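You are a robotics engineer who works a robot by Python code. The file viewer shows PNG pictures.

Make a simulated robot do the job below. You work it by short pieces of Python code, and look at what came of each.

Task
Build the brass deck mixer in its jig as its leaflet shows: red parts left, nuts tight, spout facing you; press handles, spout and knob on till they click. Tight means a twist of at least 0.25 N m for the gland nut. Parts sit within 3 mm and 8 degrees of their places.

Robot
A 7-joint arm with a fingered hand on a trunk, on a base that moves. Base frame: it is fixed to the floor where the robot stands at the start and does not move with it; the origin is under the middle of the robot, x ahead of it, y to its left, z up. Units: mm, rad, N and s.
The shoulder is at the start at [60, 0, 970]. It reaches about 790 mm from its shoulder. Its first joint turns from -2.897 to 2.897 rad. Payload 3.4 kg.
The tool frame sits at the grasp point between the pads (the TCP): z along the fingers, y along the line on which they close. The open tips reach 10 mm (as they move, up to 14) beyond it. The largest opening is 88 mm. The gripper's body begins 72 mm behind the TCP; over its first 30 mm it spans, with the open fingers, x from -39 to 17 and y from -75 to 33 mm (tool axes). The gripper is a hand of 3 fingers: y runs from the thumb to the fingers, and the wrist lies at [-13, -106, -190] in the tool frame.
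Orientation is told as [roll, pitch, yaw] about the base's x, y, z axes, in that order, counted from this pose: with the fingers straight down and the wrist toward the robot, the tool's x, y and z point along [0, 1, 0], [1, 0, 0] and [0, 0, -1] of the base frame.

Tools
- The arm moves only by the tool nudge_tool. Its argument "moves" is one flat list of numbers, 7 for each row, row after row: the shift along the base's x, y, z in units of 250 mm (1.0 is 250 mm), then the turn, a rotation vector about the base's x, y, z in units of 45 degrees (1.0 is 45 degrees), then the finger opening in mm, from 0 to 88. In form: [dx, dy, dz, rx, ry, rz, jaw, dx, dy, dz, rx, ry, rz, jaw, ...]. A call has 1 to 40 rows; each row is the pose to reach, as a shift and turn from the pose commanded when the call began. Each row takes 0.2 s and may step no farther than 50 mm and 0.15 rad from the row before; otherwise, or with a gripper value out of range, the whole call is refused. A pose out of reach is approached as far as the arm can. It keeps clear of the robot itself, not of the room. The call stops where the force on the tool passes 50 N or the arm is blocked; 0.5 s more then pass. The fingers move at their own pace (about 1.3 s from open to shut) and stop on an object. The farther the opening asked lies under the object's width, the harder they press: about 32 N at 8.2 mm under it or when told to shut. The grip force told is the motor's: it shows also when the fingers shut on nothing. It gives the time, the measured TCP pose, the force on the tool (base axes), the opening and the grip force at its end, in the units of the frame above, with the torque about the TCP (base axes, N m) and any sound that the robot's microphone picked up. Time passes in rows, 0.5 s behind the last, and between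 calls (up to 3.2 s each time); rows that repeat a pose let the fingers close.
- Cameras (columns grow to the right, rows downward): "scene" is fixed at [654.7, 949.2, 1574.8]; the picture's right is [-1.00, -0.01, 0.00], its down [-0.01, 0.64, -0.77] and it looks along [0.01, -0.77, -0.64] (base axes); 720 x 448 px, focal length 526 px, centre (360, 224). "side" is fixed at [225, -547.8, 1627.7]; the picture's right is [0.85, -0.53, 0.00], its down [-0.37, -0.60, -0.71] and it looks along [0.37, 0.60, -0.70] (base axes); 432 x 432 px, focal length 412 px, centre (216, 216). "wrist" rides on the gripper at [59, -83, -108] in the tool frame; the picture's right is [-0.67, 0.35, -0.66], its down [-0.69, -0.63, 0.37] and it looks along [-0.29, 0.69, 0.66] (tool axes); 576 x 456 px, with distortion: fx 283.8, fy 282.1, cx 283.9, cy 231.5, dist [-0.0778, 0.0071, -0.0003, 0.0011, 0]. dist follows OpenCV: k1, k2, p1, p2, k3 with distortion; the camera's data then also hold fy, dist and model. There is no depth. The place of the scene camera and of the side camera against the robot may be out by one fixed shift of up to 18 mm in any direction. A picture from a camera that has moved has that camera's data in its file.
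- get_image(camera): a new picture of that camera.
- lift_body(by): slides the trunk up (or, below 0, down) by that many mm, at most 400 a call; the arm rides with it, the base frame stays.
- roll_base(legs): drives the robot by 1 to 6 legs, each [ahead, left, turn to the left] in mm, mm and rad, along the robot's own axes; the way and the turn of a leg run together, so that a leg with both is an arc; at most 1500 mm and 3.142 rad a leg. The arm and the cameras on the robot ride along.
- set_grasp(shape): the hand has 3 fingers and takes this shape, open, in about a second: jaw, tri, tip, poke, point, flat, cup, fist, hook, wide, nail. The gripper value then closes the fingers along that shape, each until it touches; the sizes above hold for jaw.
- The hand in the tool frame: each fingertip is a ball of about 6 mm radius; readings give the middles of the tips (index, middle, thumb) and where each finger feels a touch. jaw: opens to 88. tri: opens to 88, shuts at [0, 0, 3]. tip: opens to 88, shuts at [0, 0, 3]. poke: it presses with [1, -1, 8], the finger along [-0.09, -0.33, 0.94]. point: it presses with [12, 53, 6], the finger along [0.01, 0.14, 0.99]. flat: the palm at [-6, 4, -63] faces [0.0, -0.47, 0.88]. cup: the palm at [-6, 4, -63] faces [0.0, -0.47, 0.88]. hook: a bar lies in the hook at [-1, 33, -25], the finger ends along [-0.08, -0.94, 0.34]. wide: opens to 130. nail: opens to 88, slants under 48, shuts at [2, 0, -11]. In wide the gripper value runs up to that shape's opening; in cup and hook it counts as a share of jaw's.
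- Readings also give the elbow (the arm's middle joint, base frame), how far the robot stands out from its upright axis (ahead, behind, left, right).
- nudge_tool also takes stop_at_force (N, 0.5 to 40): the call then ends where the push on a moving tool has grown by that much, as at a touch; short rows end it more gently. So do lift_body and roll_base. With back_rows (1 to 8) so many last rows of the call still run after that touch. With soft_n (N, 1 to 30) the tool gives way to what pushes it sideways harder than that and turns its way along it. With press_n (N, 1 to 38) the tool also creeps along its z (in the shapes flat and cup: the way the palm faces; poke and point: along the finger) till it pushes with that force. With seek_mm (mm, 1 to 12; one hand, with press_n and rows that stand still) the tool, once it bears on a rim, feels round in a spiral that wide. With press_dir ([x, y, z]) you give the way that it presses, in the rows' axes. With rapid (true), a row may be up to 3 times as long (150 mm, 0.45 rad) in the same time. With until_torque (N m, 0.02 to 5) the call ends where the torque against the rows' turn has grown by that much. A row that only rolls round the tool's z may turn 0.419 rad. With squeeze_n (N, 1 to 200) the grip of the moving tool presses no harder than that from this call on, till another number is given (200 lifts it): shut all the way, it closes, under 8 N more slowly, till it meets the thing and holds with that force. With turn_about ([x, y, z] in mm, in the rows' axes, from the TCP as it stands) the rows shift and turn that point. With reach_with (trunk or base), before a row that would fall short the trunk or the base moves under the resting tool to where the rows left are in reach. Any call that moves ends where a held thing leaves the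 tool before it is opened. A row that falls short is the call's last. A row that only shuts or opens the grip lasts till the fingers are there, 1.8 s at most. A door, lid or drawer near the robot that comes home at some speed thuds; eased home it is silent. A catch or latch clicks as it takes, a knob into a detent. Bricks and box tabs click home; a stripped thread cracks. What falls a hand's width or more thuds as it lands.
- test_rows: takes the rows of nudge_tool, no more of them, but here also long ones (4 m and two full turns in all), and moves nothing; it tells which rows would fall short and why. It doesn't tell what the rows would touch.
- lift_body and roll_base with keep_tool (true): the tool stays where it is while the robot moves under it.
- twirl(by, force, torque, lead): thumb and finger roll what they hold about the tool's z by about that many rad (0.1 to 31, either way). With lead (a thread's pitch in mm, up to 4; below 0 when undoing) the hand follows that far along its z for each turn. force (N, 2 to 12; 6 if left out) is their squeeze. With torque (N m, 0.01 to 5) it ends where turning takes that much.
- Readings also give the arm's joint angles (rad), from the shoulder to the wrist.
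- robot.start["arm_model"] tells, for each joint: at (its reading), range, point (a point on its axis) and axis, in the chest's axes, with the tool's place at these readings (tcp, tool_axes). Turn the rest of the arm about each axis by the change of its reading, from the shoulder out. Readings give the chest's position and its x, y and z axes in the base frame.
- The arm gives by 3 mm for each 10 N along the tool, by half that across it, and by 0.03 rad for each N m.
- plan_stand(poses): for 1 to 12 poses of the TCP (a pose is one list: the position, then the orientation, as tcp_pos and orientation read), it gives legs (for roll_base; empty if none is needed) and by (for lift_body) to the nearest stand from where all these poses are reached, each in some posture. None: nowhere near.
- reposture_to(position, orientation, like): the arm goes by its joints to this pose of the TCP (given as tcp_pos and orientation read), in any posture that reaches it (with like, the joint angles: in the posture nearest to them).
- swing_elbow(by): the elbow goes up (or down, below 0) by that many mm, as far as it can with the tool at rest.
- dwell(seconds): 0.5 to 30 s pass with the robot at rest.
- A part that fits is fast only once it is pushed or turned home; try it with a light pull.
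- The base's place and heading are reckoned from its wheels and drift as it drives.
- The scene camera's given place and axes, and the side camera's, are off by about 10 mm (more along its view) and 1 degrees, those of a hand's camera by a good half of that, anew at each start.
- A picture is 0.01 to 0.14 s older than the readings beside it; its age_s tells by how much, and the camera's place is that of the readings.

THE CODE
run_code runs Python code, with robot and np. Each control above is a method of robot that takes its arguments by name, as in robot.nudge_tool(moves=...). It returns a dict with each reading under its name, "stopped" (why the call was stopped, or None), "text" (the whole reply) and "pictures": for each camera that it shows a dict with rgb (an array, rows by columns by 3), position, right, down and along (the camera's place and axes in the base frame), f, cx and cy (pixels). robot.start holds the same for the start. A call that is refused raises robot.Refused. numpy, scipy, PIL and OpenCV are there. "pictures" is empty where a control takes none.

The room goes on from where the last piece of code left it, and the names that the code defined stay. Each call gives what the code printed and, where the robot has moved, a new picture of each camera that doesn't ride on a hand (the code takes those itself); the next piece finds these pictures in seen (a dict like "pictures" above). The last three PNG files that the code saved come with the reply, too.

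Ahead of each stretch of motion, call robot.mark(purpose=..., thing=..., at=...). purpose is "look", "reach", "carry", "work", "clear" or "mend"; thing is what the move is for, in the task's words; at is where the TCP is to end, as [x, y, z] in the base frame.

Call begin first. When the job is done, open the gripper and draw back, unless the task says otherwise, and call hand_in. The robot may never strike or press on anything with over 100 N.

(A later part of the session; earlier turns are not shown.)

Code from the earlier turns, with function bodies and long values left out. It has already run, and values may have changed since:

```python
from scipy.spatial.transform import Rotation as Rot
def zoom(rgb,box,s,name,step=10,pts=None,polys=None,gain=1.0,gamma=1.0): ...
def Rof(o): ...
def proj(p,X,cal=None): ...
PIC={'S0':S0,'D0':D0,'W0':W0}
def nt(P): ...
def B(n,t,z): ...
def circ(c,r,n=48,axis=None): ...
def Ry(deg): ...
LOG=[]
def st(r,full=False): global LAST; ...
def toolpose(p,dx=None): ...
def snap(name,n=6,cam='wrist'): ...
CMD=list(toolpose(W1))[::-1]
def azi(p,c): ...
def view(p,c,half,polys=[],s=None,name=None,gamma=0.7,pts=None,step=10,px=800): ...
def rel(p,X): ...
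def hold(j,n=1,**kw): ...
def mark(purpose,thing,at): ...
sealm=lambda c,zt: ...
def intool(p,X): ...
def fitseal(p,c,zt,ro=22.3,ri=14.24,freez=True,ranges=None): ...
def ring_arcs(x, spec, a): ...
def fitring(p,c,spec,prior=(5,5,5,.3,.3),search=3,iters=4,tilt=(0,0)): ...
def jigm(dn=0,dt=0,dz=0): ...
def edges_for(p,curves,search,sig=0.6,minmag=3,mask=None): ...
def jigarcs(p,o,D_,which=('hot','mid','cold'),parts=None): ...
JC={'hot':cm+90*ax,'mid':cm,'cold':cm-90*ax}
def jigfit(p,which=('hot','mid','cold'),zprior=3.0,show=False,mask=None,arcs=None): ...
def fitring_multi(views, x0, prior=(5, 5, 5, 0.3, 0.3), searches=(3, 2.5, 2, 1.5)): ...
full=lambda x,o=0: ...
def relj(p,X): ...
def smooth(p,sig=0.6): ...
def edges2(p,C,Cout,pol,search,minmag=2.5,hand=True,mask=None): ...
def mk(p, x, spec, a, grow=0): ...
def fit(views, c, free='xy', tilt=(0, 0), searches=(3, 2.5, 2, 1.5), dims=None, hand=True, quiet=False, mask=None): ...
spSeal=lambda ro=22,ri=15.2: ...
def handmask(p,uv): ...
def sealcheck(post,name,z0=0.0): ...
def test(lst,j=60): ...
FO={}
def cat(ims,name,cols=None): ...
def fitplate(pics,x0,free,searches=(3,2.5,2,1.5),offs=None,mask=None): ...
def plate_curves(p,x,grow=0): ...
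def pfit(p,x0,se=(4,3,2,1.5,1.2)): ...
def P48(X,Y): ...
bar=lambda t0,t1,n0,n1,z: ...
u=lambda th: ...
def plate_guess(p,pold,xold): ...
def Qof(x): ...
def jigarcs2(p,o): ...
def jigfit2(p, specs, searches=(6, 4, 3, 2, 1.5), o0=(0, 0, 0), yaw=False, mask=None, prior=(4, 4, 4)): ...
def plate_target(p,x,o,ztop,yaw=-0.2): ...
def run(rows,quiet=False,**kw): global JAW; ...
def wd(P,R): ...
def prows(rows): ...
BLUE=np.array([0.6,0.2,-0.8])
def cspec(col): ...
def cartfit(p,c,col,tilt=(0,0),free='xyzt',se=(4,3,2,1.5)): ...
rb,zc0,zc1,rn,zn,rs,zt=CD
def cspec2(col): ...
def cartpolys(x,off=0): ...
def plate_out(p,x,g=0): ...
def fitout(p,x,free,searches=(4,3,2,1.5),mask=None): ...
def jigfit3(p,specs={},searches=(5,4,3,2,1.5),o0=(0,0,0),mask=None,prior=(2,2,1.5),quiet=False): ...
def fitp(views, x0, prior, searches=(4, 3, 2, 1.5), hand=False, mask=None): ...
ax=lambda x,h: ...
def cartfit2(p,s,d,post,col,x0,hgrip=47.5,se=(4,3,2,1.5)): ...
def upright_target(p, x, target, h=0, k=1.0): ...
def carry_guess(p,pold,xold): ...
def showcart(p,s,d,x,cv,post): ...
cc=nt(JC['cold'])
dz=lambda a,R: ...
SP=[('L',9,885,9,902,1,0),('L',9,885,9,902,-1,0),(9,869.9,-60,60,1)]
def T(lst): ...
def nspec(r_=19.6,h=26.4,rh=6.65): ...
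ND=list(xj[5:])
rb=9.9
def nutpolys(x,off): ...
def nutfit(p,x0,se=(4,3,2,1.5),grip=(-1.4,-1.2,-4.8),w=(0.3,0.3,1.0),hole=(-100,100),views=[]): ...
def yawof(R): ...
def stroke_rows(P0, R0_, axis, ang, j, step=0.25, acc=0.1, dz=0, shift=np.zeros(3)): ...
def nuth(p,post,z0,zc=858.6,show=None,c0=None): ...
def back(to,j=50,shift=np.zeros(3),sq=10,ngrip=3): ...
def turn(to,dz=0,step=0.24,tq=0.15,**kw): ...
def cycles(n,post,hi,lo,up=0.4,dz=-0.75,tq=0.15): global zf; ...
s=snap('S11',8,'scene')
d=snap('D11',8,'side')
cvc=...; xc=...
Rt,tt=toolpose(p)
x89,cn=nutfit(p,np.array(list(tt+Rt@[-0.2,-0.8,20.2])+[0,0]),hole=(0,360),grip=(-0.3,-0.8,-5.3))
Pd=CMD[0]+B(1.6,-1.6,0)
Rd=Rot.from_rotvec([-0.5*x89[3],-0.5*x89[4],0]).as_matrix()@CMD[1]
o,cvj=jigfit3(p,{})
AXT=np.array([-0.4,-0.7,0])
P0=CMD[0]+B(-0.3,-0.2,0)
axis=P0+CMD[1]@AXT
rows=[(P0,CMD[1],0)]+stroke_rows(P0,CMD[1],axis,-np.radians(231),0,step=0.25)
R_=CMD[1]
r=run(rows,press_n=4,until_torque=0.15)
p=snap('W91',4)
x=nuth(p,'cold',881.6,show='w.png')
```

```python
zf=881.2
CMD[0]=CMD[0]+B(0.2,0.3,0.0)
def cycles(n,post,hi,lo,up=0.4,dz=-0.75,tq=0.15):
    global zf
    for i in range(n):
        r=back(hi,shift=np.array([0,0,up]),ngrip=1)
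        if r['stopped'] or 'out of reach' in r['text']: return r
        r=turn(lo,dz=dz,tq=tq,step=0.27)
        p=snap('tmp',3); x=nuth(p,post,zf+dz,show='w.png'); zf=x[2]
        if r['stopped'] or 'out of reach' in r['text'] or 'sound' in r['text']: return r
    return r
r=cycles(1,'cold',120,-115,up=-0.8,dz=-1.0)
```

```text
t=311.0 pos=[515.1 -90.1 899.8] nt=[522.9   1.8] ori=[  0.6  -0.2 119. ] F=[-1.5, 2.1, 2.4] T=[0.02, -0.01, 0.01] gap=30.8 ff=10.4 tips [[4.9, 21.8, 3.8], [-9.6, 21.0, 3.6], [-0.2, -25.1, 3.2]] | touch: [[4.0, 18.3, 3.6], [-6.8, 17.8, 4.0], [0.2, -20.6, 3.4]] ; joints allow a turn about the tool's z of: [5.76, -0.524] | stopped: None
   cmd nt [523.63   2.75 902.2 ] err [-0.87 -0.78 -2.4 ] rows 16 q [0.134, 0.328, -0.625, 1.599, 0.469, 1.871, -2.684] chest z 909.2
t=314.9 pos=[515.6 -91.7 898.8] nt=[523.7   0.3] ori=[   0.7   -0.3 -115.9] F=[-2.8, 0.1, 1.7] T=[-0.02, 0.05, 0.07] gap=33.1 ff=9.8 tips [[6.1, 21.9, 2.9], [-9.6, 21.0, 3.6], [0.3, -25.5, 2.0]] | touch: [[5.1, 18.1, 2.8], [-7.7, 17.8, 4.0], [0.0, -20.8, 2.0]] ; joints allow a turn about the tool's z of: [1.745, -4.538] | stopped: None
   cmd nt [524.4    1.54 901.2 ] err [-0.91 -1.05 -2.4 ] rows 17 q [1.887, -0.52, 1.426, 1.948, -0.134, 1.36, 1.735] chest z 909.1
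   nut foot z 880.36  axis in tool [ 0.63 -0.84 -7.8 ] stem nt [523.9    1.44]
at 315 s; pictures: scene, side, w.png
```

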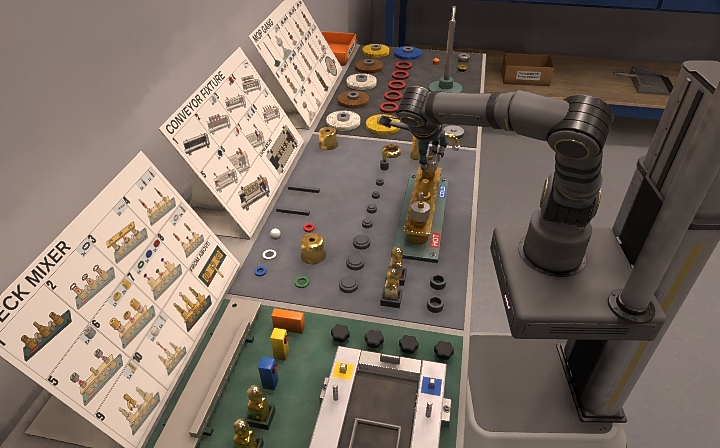

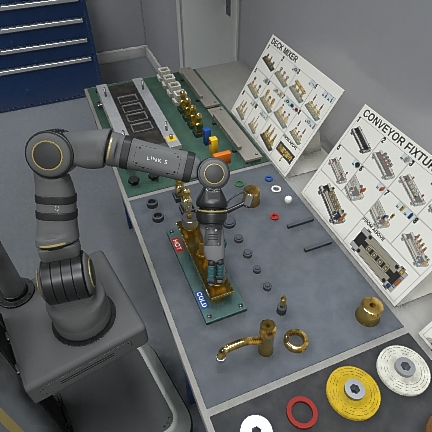

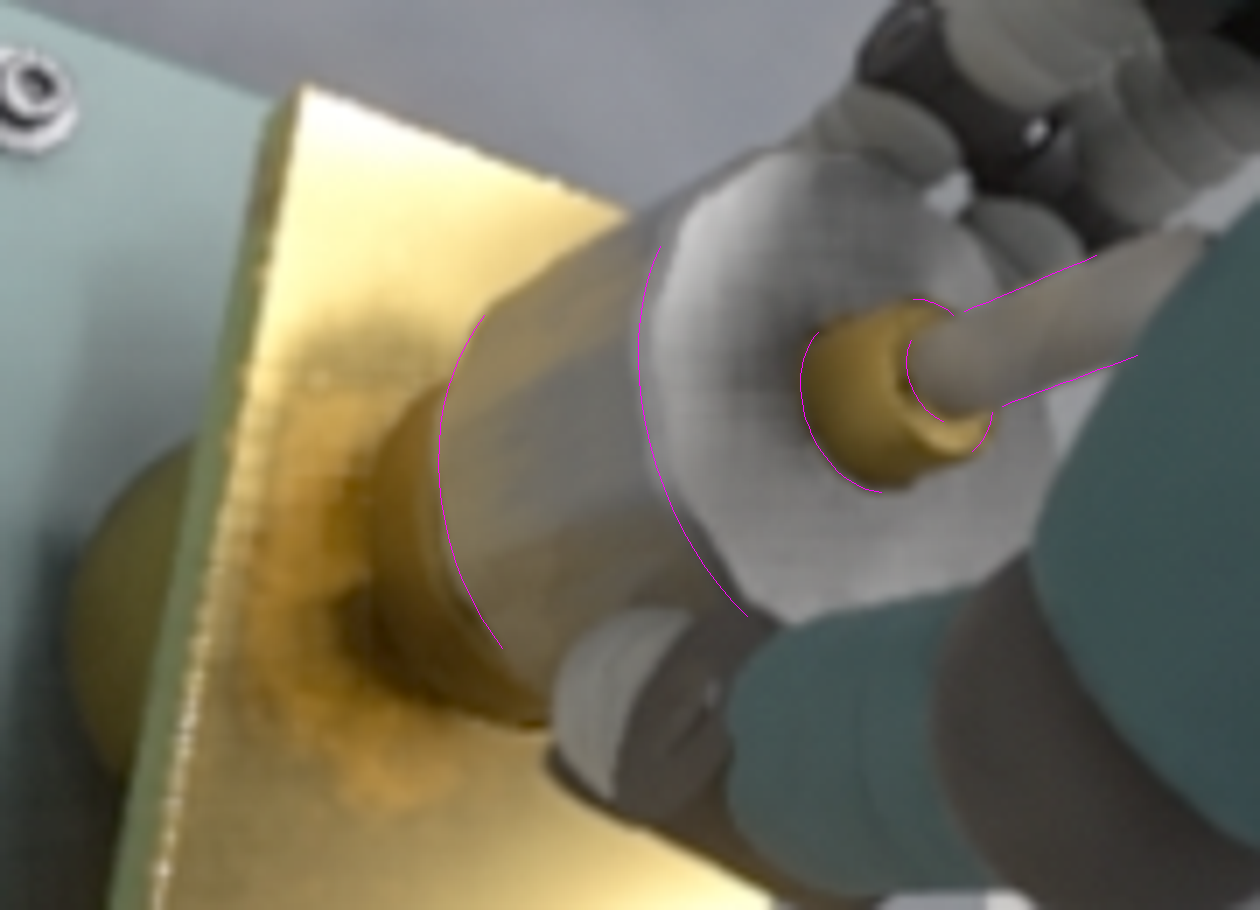

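```python
r=cycles(5,'cold',120,-115,up=0.3,dz=-1.0)
```

```text
t=320.6 pos=[514.5 -90.8 899. ] nt=[522.4   1. ] ori=[  0.6   0.1 119.1] F=[-0.9, 0.7, -0.4] T=[-0.03, 0.02, -0.01] gap=32.8 ff=9.5 tips [[5.1, 21.8, 2.6], [-10.4, 20.8, 3.1], [-0.5, -25.7, 2.3]] | touch: [[5.7, 17.6, 3.3], [-7.8, 18.3, 2.8], [0.3, -20.5, 2.5]] ; joints allow a turn about the tool's z of: [5.76, -0.524] | stopped: None
   cmd nt [523.63   2.75 901.5 ] err [-1.47 -1.48 -2.5 ] rows 15 q [0.066, 0.344, -0.71, 1.604, 0.487, 1.874, -2.709] chest z 909.2
t=324.7 pos=[515.7 -92.2 897.9] nt=[523.9  -0.1] ori=[   0.7   -0.3 -115.5] F=[-1.9, -0.1, 0.3] T=[-0.01, 0.03, 0.03] gap=32.5 ff=9.8 tips [[4.7, 22.3, 3.6], [-8.8, 21.0, 4.6], [-0.3, -25.4, 2.4]] | touch: [[3.5, 18.3, 3.7], [-7.7, 18.1, 4.3], [0.6, -21.5, 2.3]] ; joints allow a turn about the tool's z of: [1.745, -4.538] | stopped: None
   cmd nt [524.4    1.54 900.5 ] err [-0.81 -1.55 -2.6 ] rows 17 q [1.848, -0.391, 1.464, 1.948, -0.255, 1.379, 1.847] chest z 909.3
   nut foot z 879.70  axis in tool [ 0.46 -1.17 -7.77] stem nt [524.32   1.17]
t=330.2 pos=[515.1 -90.2 898.5] nt=[522.9   1.7] ori=[  0.6  -0.2 119. ] F=[-0.4, 0.3, 0.1] T=[-0.04, -0.01, -0.03] gap=35.0 ff=6.9 tips [[5.2, 21.6, 3.0], [-9.1, 22.3, 2.9], [-0.3, -25.4, 2.4]] | touch: [[5.0, 18.5, 3.0], [-7.6, 17.9, 3.1], [-0.8, -21.1, 1.0]] ; joints allow a turn about the tool's z of: [5.061, -0.349] | stopped: None
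   cmd nt [523.63   2.75 900.8 ] err [-0.87 -0.88 -2.3 ] rows 15 q [-0.007, 0.37, -0.81, 1.604, 0.515, 1.892, -2.738] chest z 908.7
t=334.2 pos=[516.1 -91.2 897.2] nt=[524.1   0.9] ori=[   0.7    0.  -115.6] F=[-1.7, -1.7, -0.5] T=[0.0, -0.04, 0.01] gap=32.8 ff=7.9 tips [[4.5, 22.3, 3.1], [-9.1, 22.3, 2.9], [0.5, -25.9, 2.4]] | touch: [[3.7, 19.7, 3.8], [-7.8, 17.8, 2.6], [-0.1, -21.2, 3.3]] ; joints allow a turn about the tool's z of: [1.745, -4.363] | stopped: None
   cmd nt [524.4    1.54 899.8 ] err [-0.41 -0.55 -2.6 ] rows 17 q [1.782, -0.192, 1.503, 1.951, -0.424, 1.433, 2.011] chest z 909.2
   nut foot z 878.60  axis in tool [ 0.56 -1.26 -7.43] stem nt [524.53   2.21]
t=339.9 pos=[516.1 -90.4 898.5] nt=[524.    1.7] ori=[  0.6   0.1 119.4] F=[-0.2, 0.0, 0.3] T=[0.0, -0.03, 0.0] gap=32.9 ff=10.2 tips [[4.3, 22.0, 3.2], [-9.9, 20.9, 2.8], [0.2, -25.5, 2.4]] | touch: [[4.1, 18.0, 3.7], [-8.3, 16.8, 3.1], [-0.3, -20.4, 2.0]] ; joints allow a turn about the tool's z of: [5.061, -0.349] | stopped: None
   cmd nt [523.63   2.75 900.1 ] err [ 0.13 -1.08 -1.6 ] rows 15 q [-0.052, 0.386, -0.867, 1.604, 0.529, 1.899, -2.758] chest z 909.0
t=344.1 pos=[516.4 -91.  898.3] nt=[524.4   1.2] ori=[   0.7   -0.2 -115.7] F=[-2.2, -0.3, 1.3] T=[0.07, 0.01, 0.03] gap=32.0 ff=9.9 tips [[4.3, 22.0, 3.2], [-9.0, 20.7, 3.2], [0.4, -24.2, 3.2]] | touch: [[4.4, 19.0, 2.7], [-8.4, 18.0, 3.1], [-0.1, -20.0, 2.2]] ; joints allow a turn about the tool's z of: [1.745, -4.363] | stopped: None
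   cmd nt [524.4    1.54 899.1 ] err [-0.11 -0.35 -0.8 ] rows 17 q [1.796, -0.162, 1.534, 1.948, -0.45, 1.447, 2.035] chest z 909.2
   nut foot z 877.92  axis in tool [ 0.31 -0.55 -6.07] stem nt [523.94   1.9 ]
t=349.4 pos=[515.5 -90.5 897.9] nt=[523.4   1.5] ori=[  0.5  -0.1 119. ] F=[0.7, 0.4, 0.2] T=[0.0, 0.01, 0.0] gap=33.0 ff=6.8 tips [[5.0, 22.8, 3.3], [-9.1, 23.1, 2.8], [0.4, -23.9, 1.7]] | touch: [[4.6, 19.0, 2.8], [-8.3, 18.0, 3.1], [0.1, -20.2, 1.7]] ; joints allow a turn about the tool's z of: [5.061, -0.349] | stopped: None
   cmd nt [523.63   2.75 899.4 ] err [-0.47 -1.18 -1.5 ] rows 15 q [-0.026, 0.38, -0.836, 1.607, 0.524, 1.888, -2.749] chest z 909.5
t=353.5 pos=[516.3 -92.1 896.5] nt=[524.5   0.1] ori=[   0.8   -0.1 -115.7] F=[-1.9, 1.2, 1.1] T=[0.03, -0.02, 0.04] gap=32.5 ff=10.4 tips [[5.5, 22.1, 3.3], [-9.1, 23.1, 2.8], [-0.7, -24.2, 3.4]] | touch: [[3.9, 18.8, 3.2], [-7.6, 18.3, 4.2], [0.8, -19.7, 2.5]] ; joints allow a turn about the tool's z of: [1.745, -4.363] | stopped: None
   cmd nt [524.4    1.54 898.4 ] err [-0.21 -1.45 -1.9 ] rows 17 q [1.81, -0.194, 1.531, 1.953, -0.422, 1.429, 2.012] chest z 909.4
   nut foot z 876.54  axis in tool [ 0.25 -0.3  -6.52] stem nt [523.78   1.32]
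t=358.8 pos=[516.2 -91.6 896.3] nt=[524.3   0.6] ori=[  0.5  -0.2 119. ] F=[-0.8, 0.5, 0.3] T=[0.0, -0.01, -0.04] gap=33.8 ff=8.3 tips [[4.8, 22.4, 3.2], [-11.0, 22.4, 2.9], [-0.1, -24.1, 1.5]] | touch: [[4.5, 19.3, 3.2], [-8.3, 17.6, 3.5], [0.3, -20.0, 1.9]] ; joints allow a turn about the tool's z of: [5.061, -0.349] | stopped: None
   cmd nt [523.63   2.75 898.7 ] err [ 0.23 -2.28 -2.4 ] rows 15 q [-0.038, 0.391, -0.857, 1.604, 0.534, 1.895, -2.758] chest z 908.8
t=361.5 pos=[515.9 -94.3 895.2] nt=[524.4  -2.2] ori=[ 0.5 -0.7 -7.7] F=[-2.8, -6.3, 0.1] T=[0.0, 0.01, 0.1] gap=31.8 ff=10.3 tips [[5.0, 21.4, 3.8], [-9.6, 21.0, 3.4], [-1.7, -24.1, 2.3]] | touch: [[5.2, 19.0, 3.4], [-6.2, 16.8, 3.3], [-1.6, -19.8, 2.0]] ; joints allow a turn about the tool's z of: [2.793, -2.443] ; stopped in row 10: the torque grew by the amount asked; the commanded pose is now the measured one | stopped: stopped in row 10: the torque grew by the amount asked; the commanded pose is now the measured one
   cmd nt [524.44  -2.16 895.2 ] err [0. 0. 0.] rows 17 q [0.342, -0.476, -0.257, 2.375, 0.122, 0.6, -0.374] chest z 909.6
   nut foot z 874.05  axis in tool [-5.05  0.92 -4.53] stem nt [524.05  -7.21]
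at 362 s; pictures: scene, side, w.png
```

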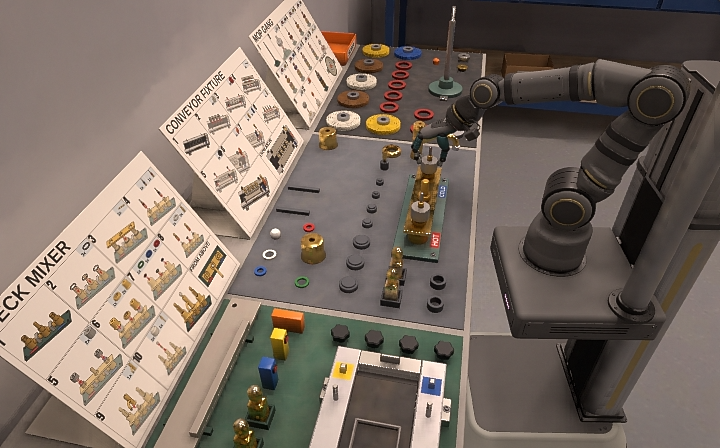

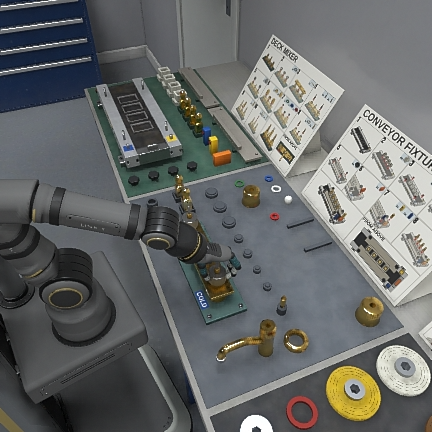

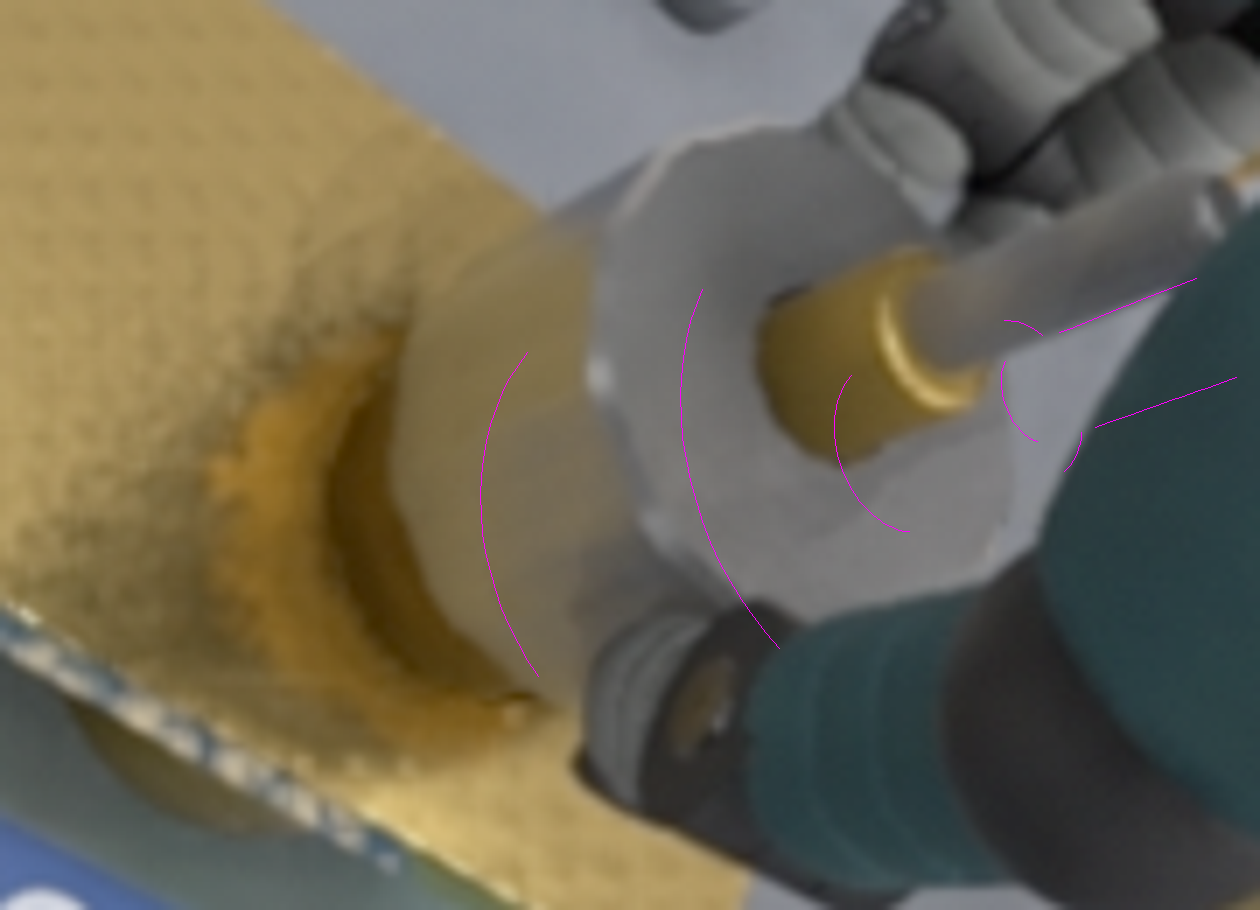

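```python
p=snap('W92',4); Rt,tt=toolpose(p)
c0=np.array([*(tt+Rt@np.array([4,-0.6,0]))[:2],858.6])
x=nuth(p,'cold',876.4,show='a.png',c0=c0)
it=intool(p,ax(x,ND[1]))
if abs(it[0]-4)<2.5 and abs(it[1])<3:
    sh=Rt@np.array([it[0]+0.4,it[1]+0.7,0])+[0,0,2.0]
    r=back(12,shift=sh,sq=22,ngrip=3)
    p=snap('W93',4); x=nuth(p,'cold',876.4,show='w.png')
```

```text
nut foot z 876.55  axis in tool [ 4.35 -0.91 -6.98] stem nt [523.48   2.33]
Traceback (most recent call last):
  File "code154", line 7, in <module>
    r=back(12,shift=sh,sq=22,ngrip=3)
  File "code141", line 6, in back
    return run(rows,squeeze_n=sq)
  File "code113", line 4, in run
    r=robot.nudge_tool(moves=rowsfor(CMD[0],CMD[1],rows),**kw)
Refused: row 3 steps farther than a row can; nothing moved
at 362 s; pictures: scene, side, a.png
```

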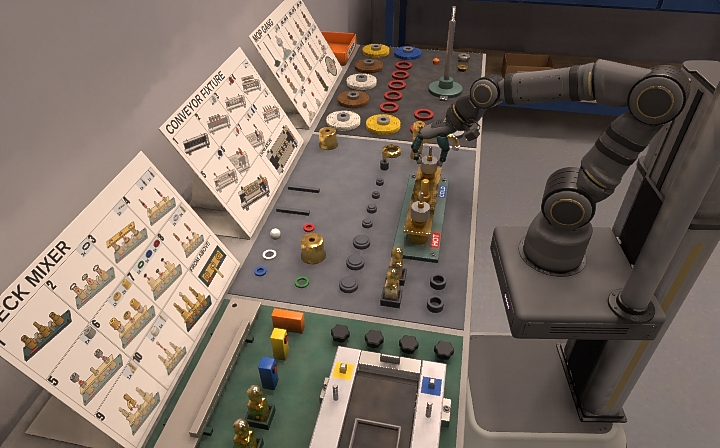

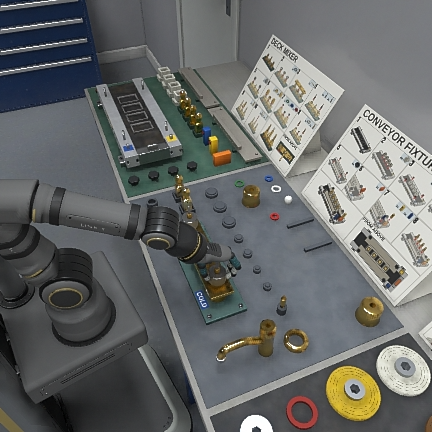

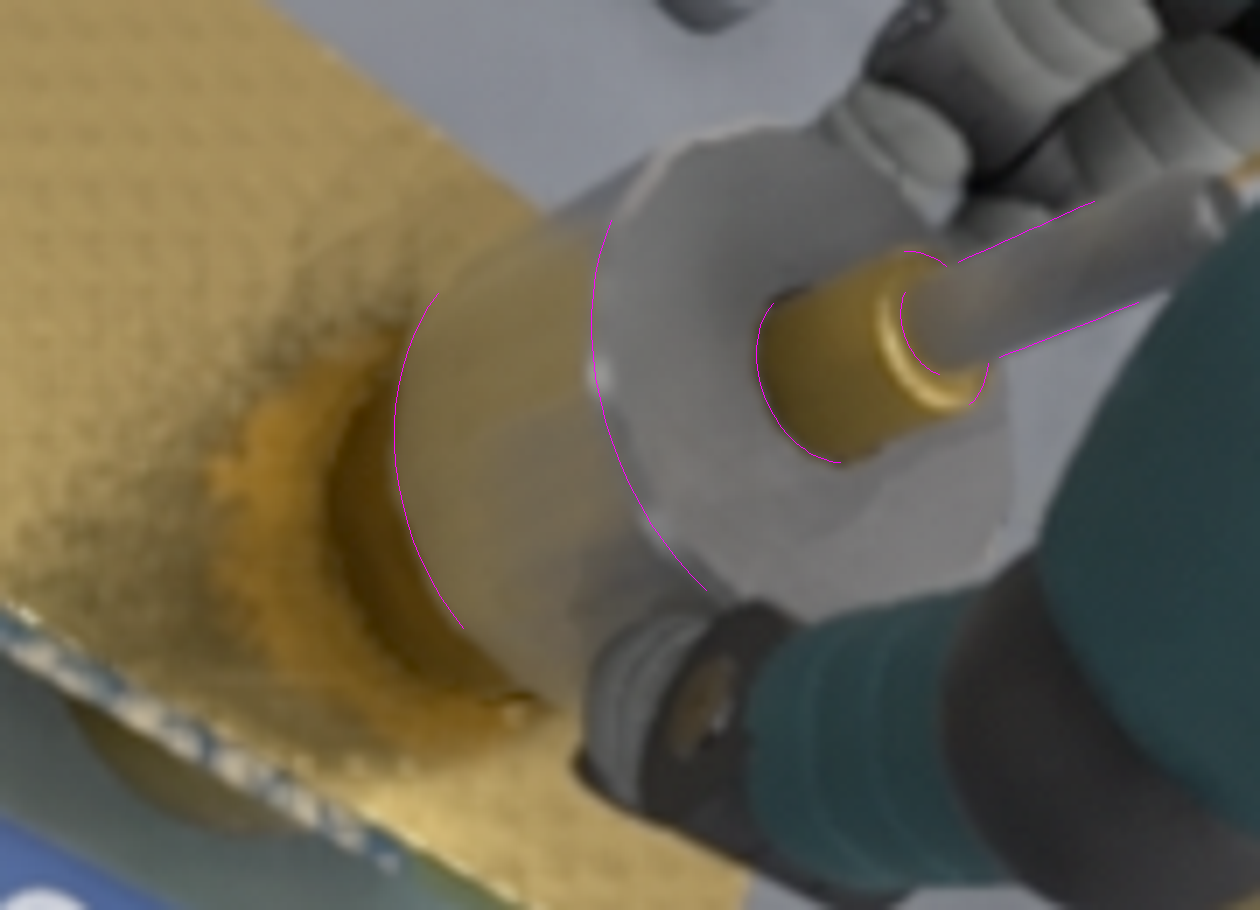

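```python
P0=CMD[0].copy(); R_=CMD[1]
sh=Rt@np.array([it[0]-0.1,it[1]+0.7,0])+[0,0,1.0]
r=run([(P0,R_,46),(P0+sh,R_,46),(P0+sh,R_,46)]+[(P0+sh,R_,0)]*3,squeeze_n=22)
p=snap('W93',4); x=nuth(p,'cold',876.4,show='a.png')
P0=CMD[0].copy(); R_=CMD[1]; axis=P0+R_@np.array([*intool(p,ax(x,ND[1]))[:2],0])
rows=stroke_rows(P0,R_,axis,-np.radians(70),0,step=0.05,acc=0.12,dz=-0.2)
r=run(rows,until_torque=0.36)
if r['stopped']: CMD[1]=Rot.from_euler('z',np.radians(yawof(Rof(r['orientation']))-yawof(R_))).as_matrix()@R_
p=snap('W94',4); x=nuth(p,'cold',876.4,show='w.png')
```

```text
t=365.1 pos=[516.7 -88.1 896.1] nt=[524.1   4.1] ori=[ 0.8 -0.2 -7.2] F=[-0.2, 1.3, 0.0] T=[0.01, 0.04, 0.0] gap=32.7 ff=15.3 tips [[5.7, 21.6, 2.7], [-10.7, 23.0, 3.4], [-0.1, -23.8, 1.8]] | mean force: [0.33, 0.3, -0.02] ; touch: [[4.1, 18.5, 3.0], [-8.7, 19.0, 3.6], [-0.4, -19.3, 1.8]] ; joints allow a turn about the tool's z of: [2.793, -2.618] | stopped: None
   cmd nt [524.81   2.08 896.23] err [-0.31  2.1  -0.13] rows 6 q [0.34, -0.476, -0.243, 2.372, 0.124, 0.614, -0.36] chest z 908.5
   nut foot z 876.43  axis in tool [-3.13 -0.32 -5.93] stem nt [523.     1.86]
t=372.9 pos=[533.7 -92.5 898. ] nt=[541.6   2.7] ori=[  1.8  -1.3 -62.4] F=[12.5, -9.2, -1.2] T=[0.02, -0.05, 0.19] gap=9.0 ff=21.7 tips [[1.8, 8.7, 2.3], [-9.4, 14.2, 4.4], [7.0, 4.0, -2.5]] | touch: [-, [-9.8, 12.1, 4.5], -] ; joints allow a turn about the tool's z of: [1.745, -3.491] ; stopped in row 21: the torque grew by the amount asked; the commanded pose is now the measured one | stopped: stopped in row 21: the torque grew by the amount asked; the commanded pose is now the measured one
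   cmd nt [541.65   2.74 898.  ] err [0. 0. 0.] rows 25 q [1.052, -0.442, 0.684, 2.265, -0.311, 0.799, 1.094] chest z 907.6
   nut foot z 876.98  axis in tool [-2.46  2.15 -5.04] stem nt [539.52  -0.44]
at 373 s; pictures: scene, side, a.png, w.png
```

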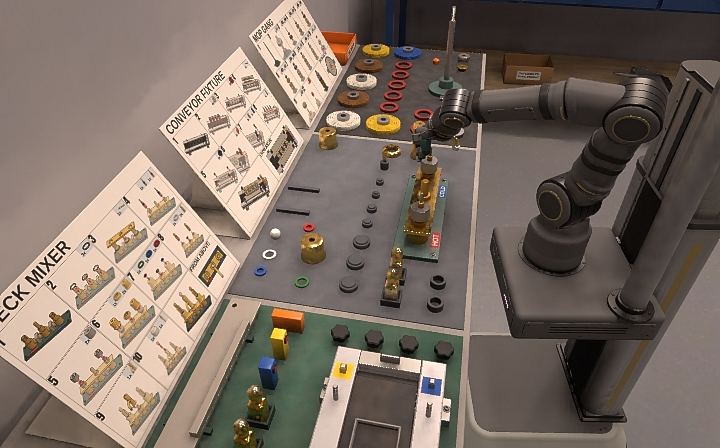

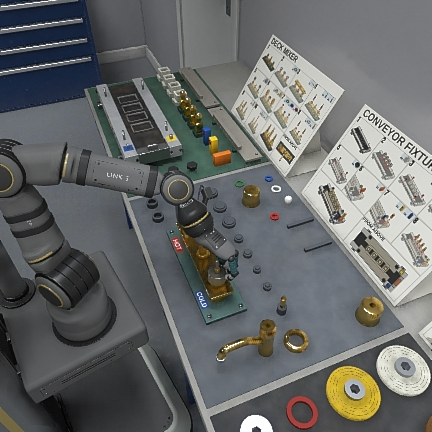

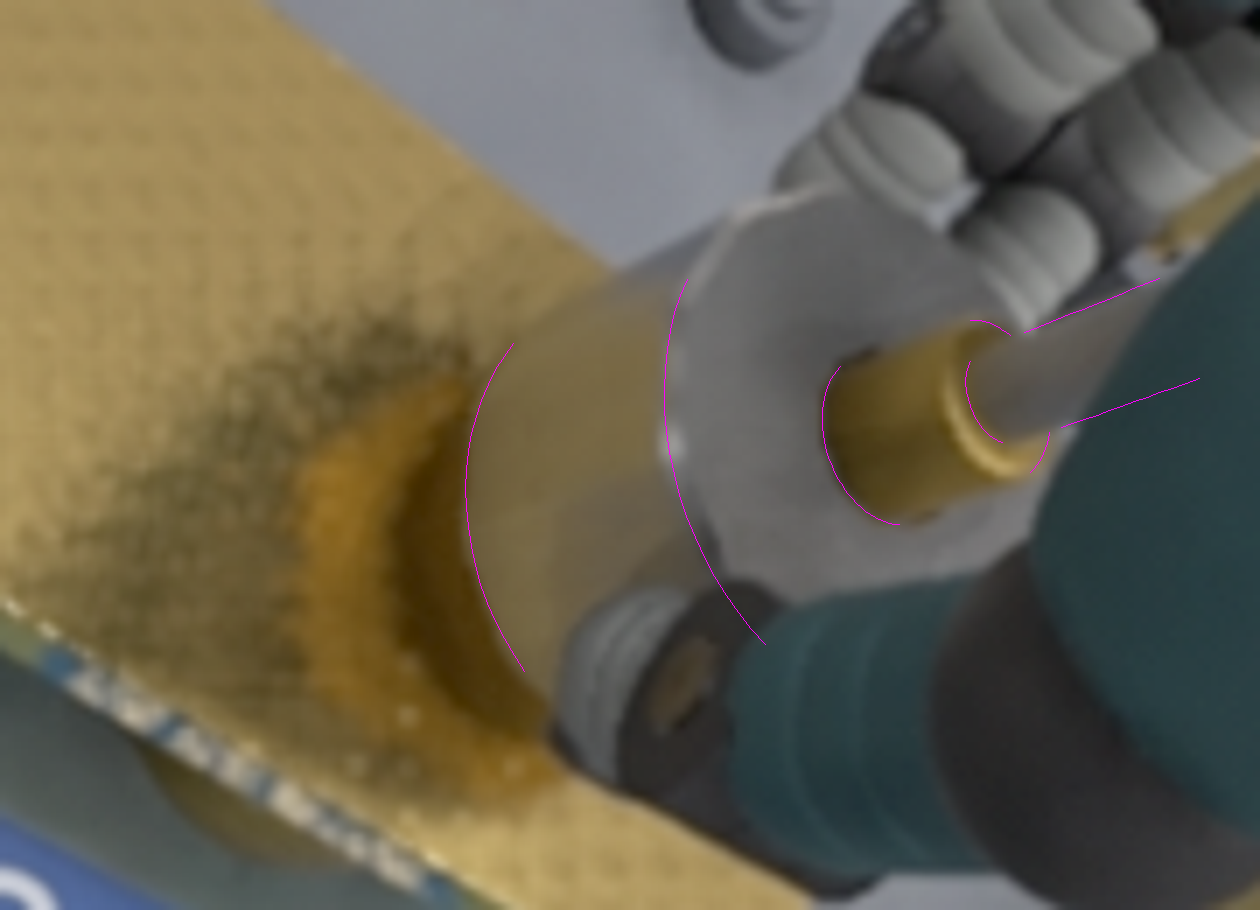

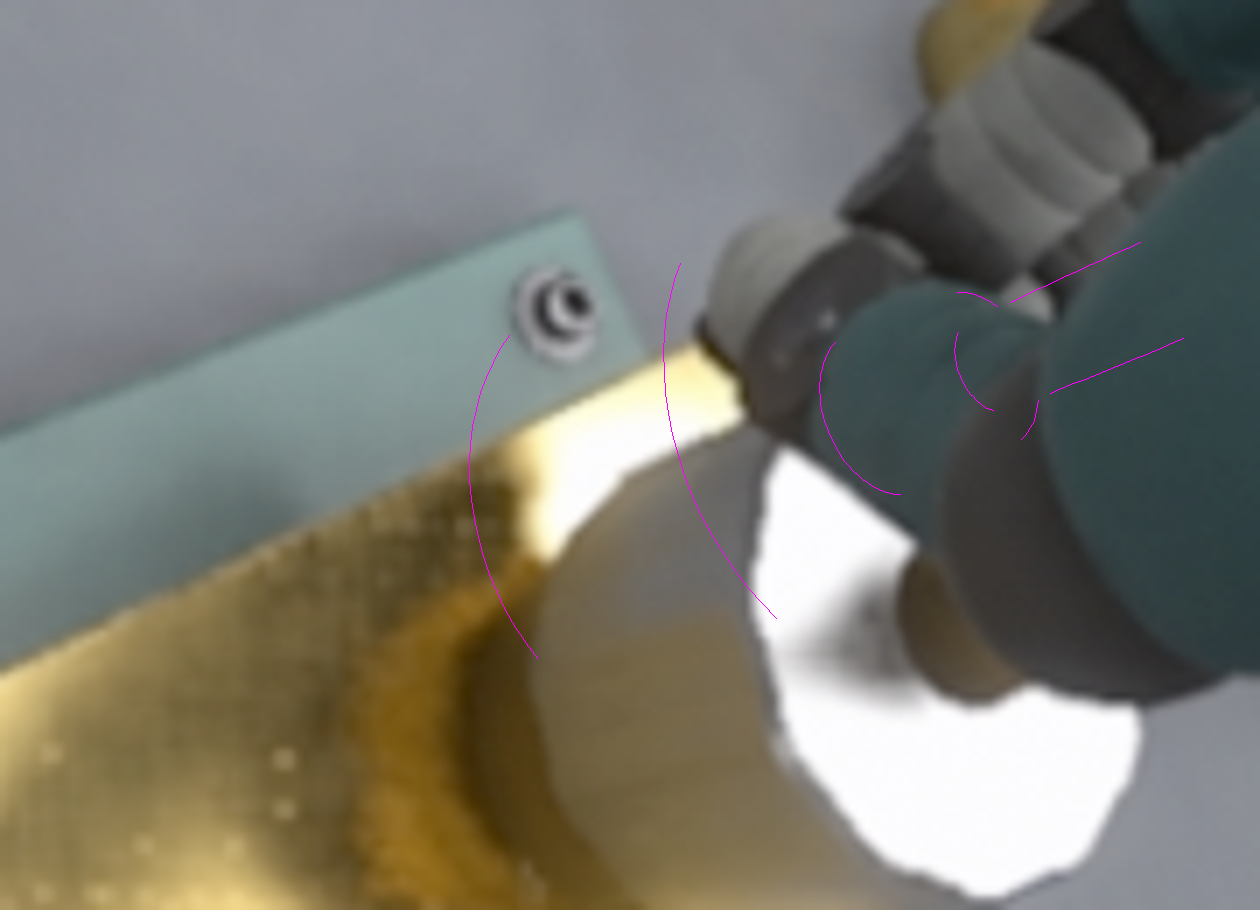

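```python
print(LOG[-1])
s=snap('S12',8,'scene'); d=snap('D12',8,'side')
c=JC['cold']+[0,0,905]
cat([view(s,c,70,px=850,step=0),view(d,c,70,px=850,step=0)],'a.png')
p=PIC['W94']
zoom(p['rgb'],(100,150,450,456),4,'w.png',step=0,gamma=0.8,polys=[proj(p,circ(JC['cold']+[0,0,z],r_)) for z,r_ in ((876.5,19.8),(902.4,19.8),(914,5.7),(937.6,3))])
print(intool(p,JC['cold']+[0,0,902.4]))
```

```text
time_s: 372.9
tcp_pos: [533.7, -92.5, 898.0]
orientation: [0.031, -0.022, -1.265]
wrist_force: [12.5, -9.2, -1.2]
ft_torque: [0.02, -0.05, 0.19]
finger_gap: 9.0
finger_force: 21.7
shape: jaw
fingertips: [[1.8, 8.7, 2.3], [-9.4, 14.2, 4.4], [7.0, 4.0, -2.5]]
touch: [-, [-9.8, 12.1, 4.5], -]
joint angles: [1.052, -0.442, 0.684, 2.265, -0.311, 0.799, 1.094]
elbow: [210.5, 146.0, 1157.9]
joints allow a turn about the tool's z of: [1.745, -3.491]
trunk travel left (down, up): [-382.0, 208.0]
robot x, y, heading: [178.0, 59.7, 0.005]
stands out: [396.0, 267.0, 265.0, 264.0]
chest position: [176.6, 59.3, 907.6]
chest axes: [[1.0, 0.0026, -0.0012], [-0.0026, 1.0, 0.0006], [0.0012, -0.0006, 1.0]]
stopped in row 21: the torque grew by the amount asked; the commanded pose is now the measured one
[-15.47  -8.73  -5.2 ]
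at 373 s; pictures: a.png, w.png
```

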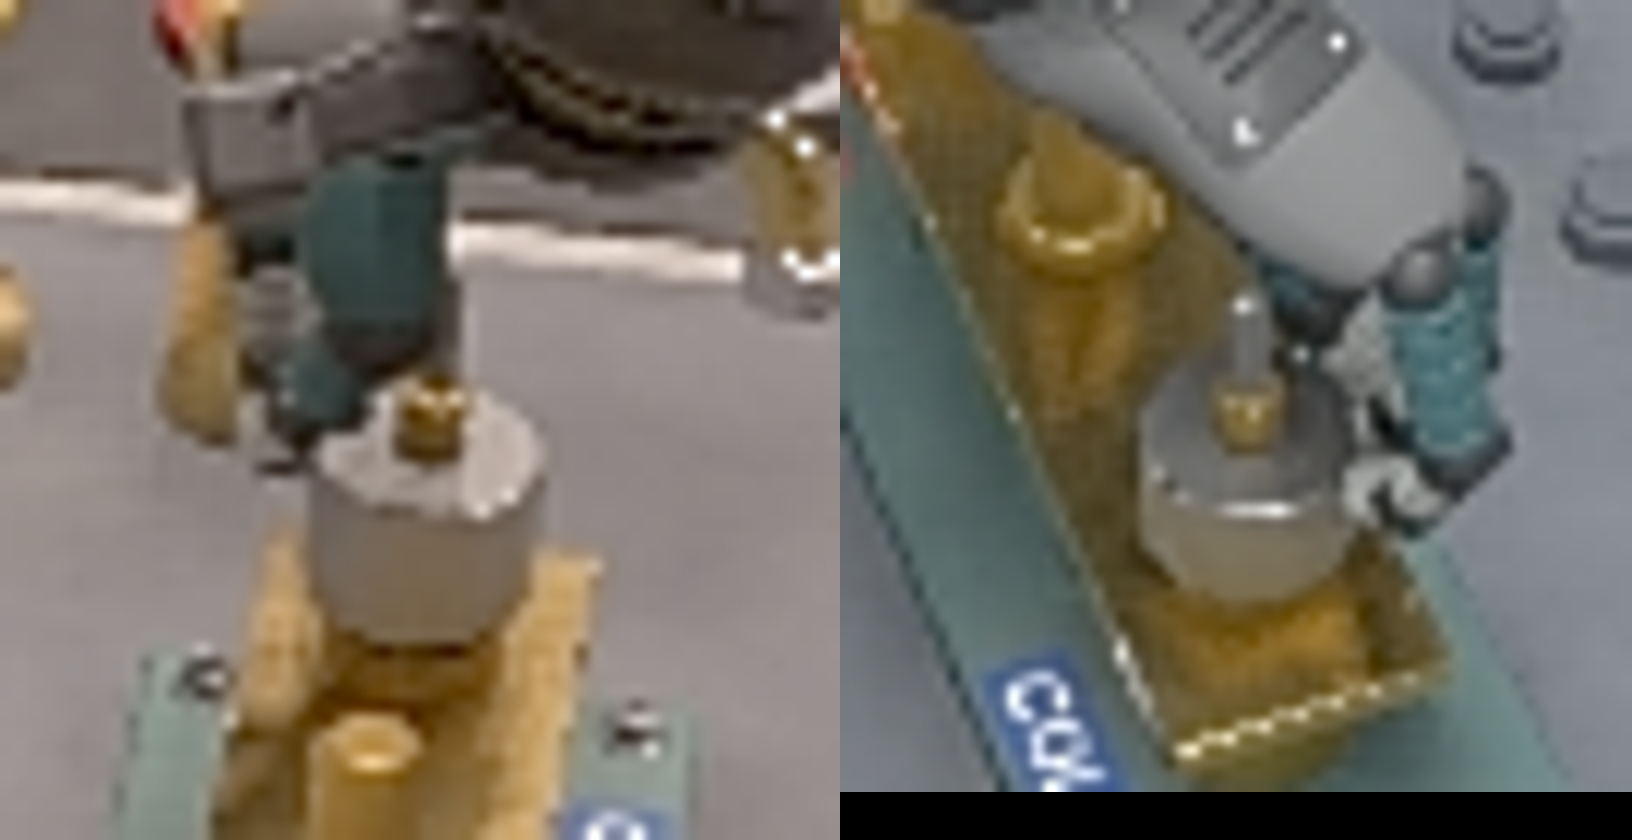

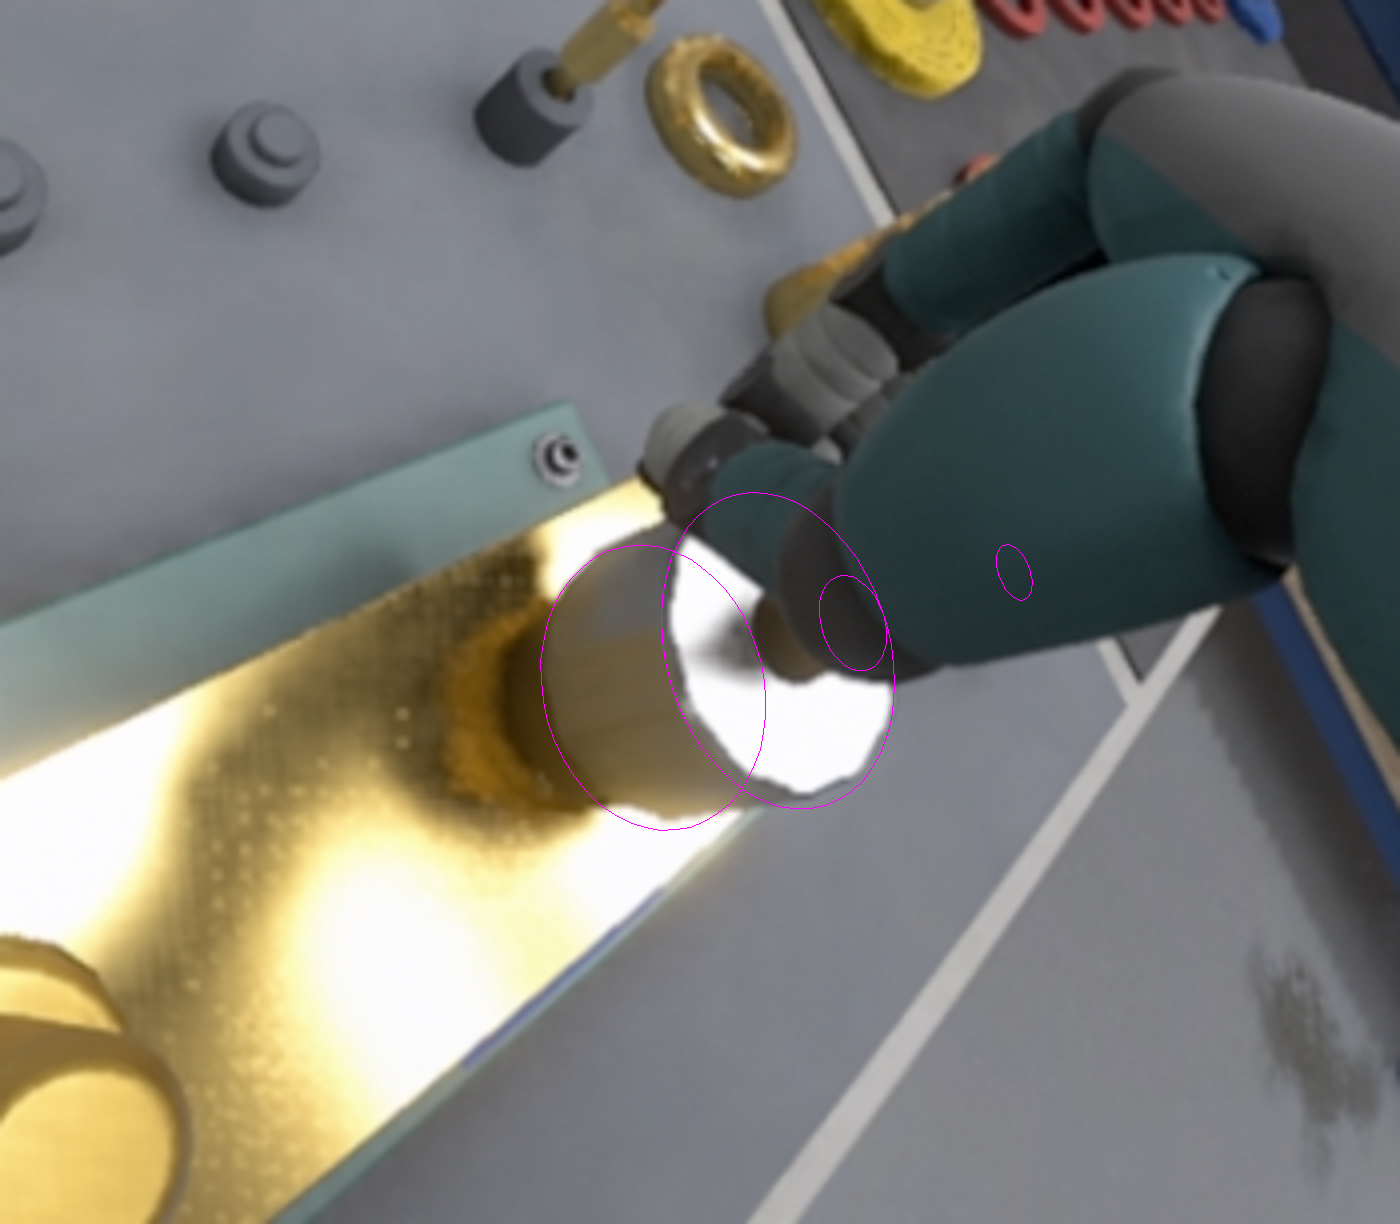

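```python
mark("mend","gland nut (fingers slid off; grip anew)",B(cc[0],cc[1],896))
P0=CMD[0].copy(); CMD[1]=Rof(LAST['orientation']); Rn=Ry(-62); X,Y=Rn[:,0],Rn[:,1]
axc=B(523.4,2.2,0); Pc=axc-Rn@np.array([-1.1,-0.7,0])
rows=[(P0+4*X+3*Y+[0,0,4],Rn,0),(P0+6*X+3*Y+[0,0,14],Rn,20),(P0+5*X+1*Y+[0,0,18],Rn,58),(Pc+0.55*(P0-Pc)*[1,1,0]+[0,0,917],Rn,58),(Pc+0.1*(P0-Pc)*[1,1,0]+[0,0,915],Rn,58),(Pc+[0,0,908],Rn,56),(Pc+[0,0,900],Rn,52),(Pc+[0,0,897],Rn,50)]
r=run(rows,squeeze_n=22)
p=snap('W95',4); x=nuth(p,'cold',876.4,show='w.png')
```

```text
t=374.9 pos=[513.3 -87.3 898.1] nt=[520.7   4.3] ori=[ -0.1   0.1 -62.4] F=[-1.0, 0.4, -0.6] T=[-0.01, 0.01, -0.01] gap=50.4 ff=0.1 tips [[4.5, 30.8, 3.1], [-9.9, 30.6, 2.6], [-0.1, -32.5, 3.2]] | joints allow a turn about the tool's z of: [1.92, -3.491] | stopped: None
   cmd nt [524.7   2.1 897. ] err [-3.6   2.85  1.1 ] rows 8 q [1.009, -0.492, 0.627, 2.3, -0.274, 0.843, 1.03] chest z 909.0
   nut foot z 875.54  axis in tool [-0.6  -3.24 -2.55] stem nt [518.1    7.29]
at 375 s; pictures: scene, side, w.png
```

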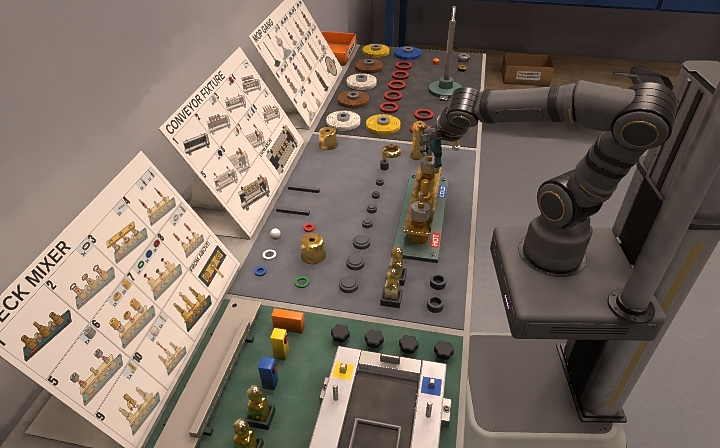

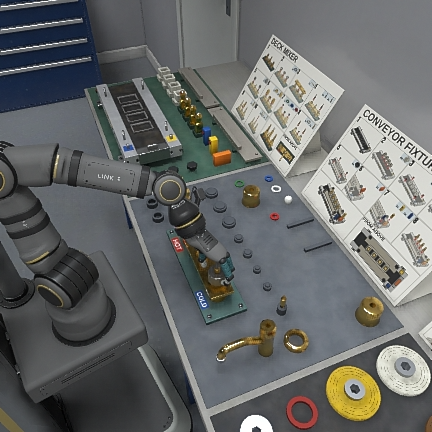

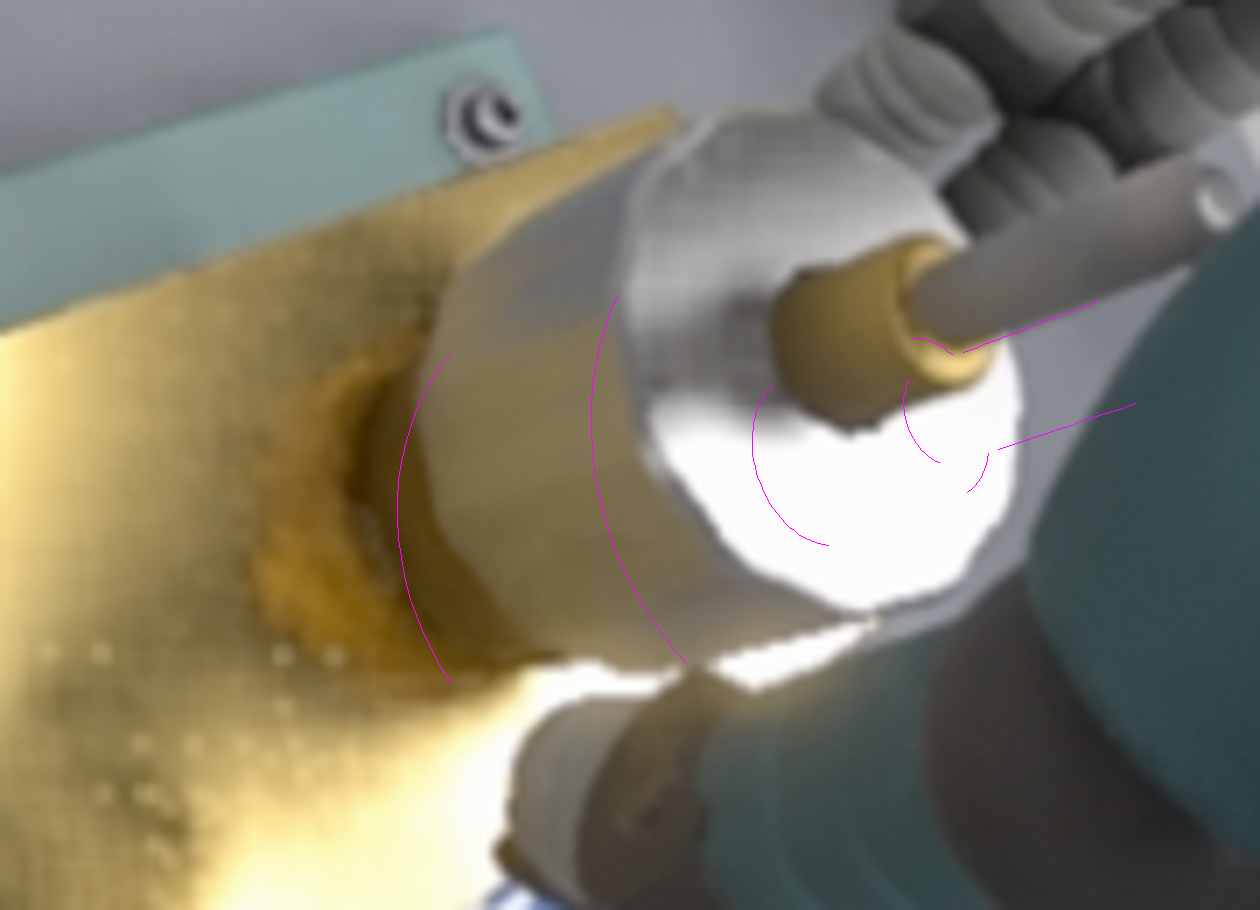

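```python
x=nuth(p,'cold',876.4,show='w.png',c0=B(523.4,2.2,858.6))
Rt,tt=toolpose(p); it=intool(p,ax(x,ND[1]))
print(it, nt(tt))
```

```text
nut foot z 876.27  axis in tool [ 2.39  4.46 -3.29] stem nt [524.33   1.85]
[ 2.39  4.46 -3.29] [520.13   4.7  898.9 ]
at 375 s; pictures: w.png
```

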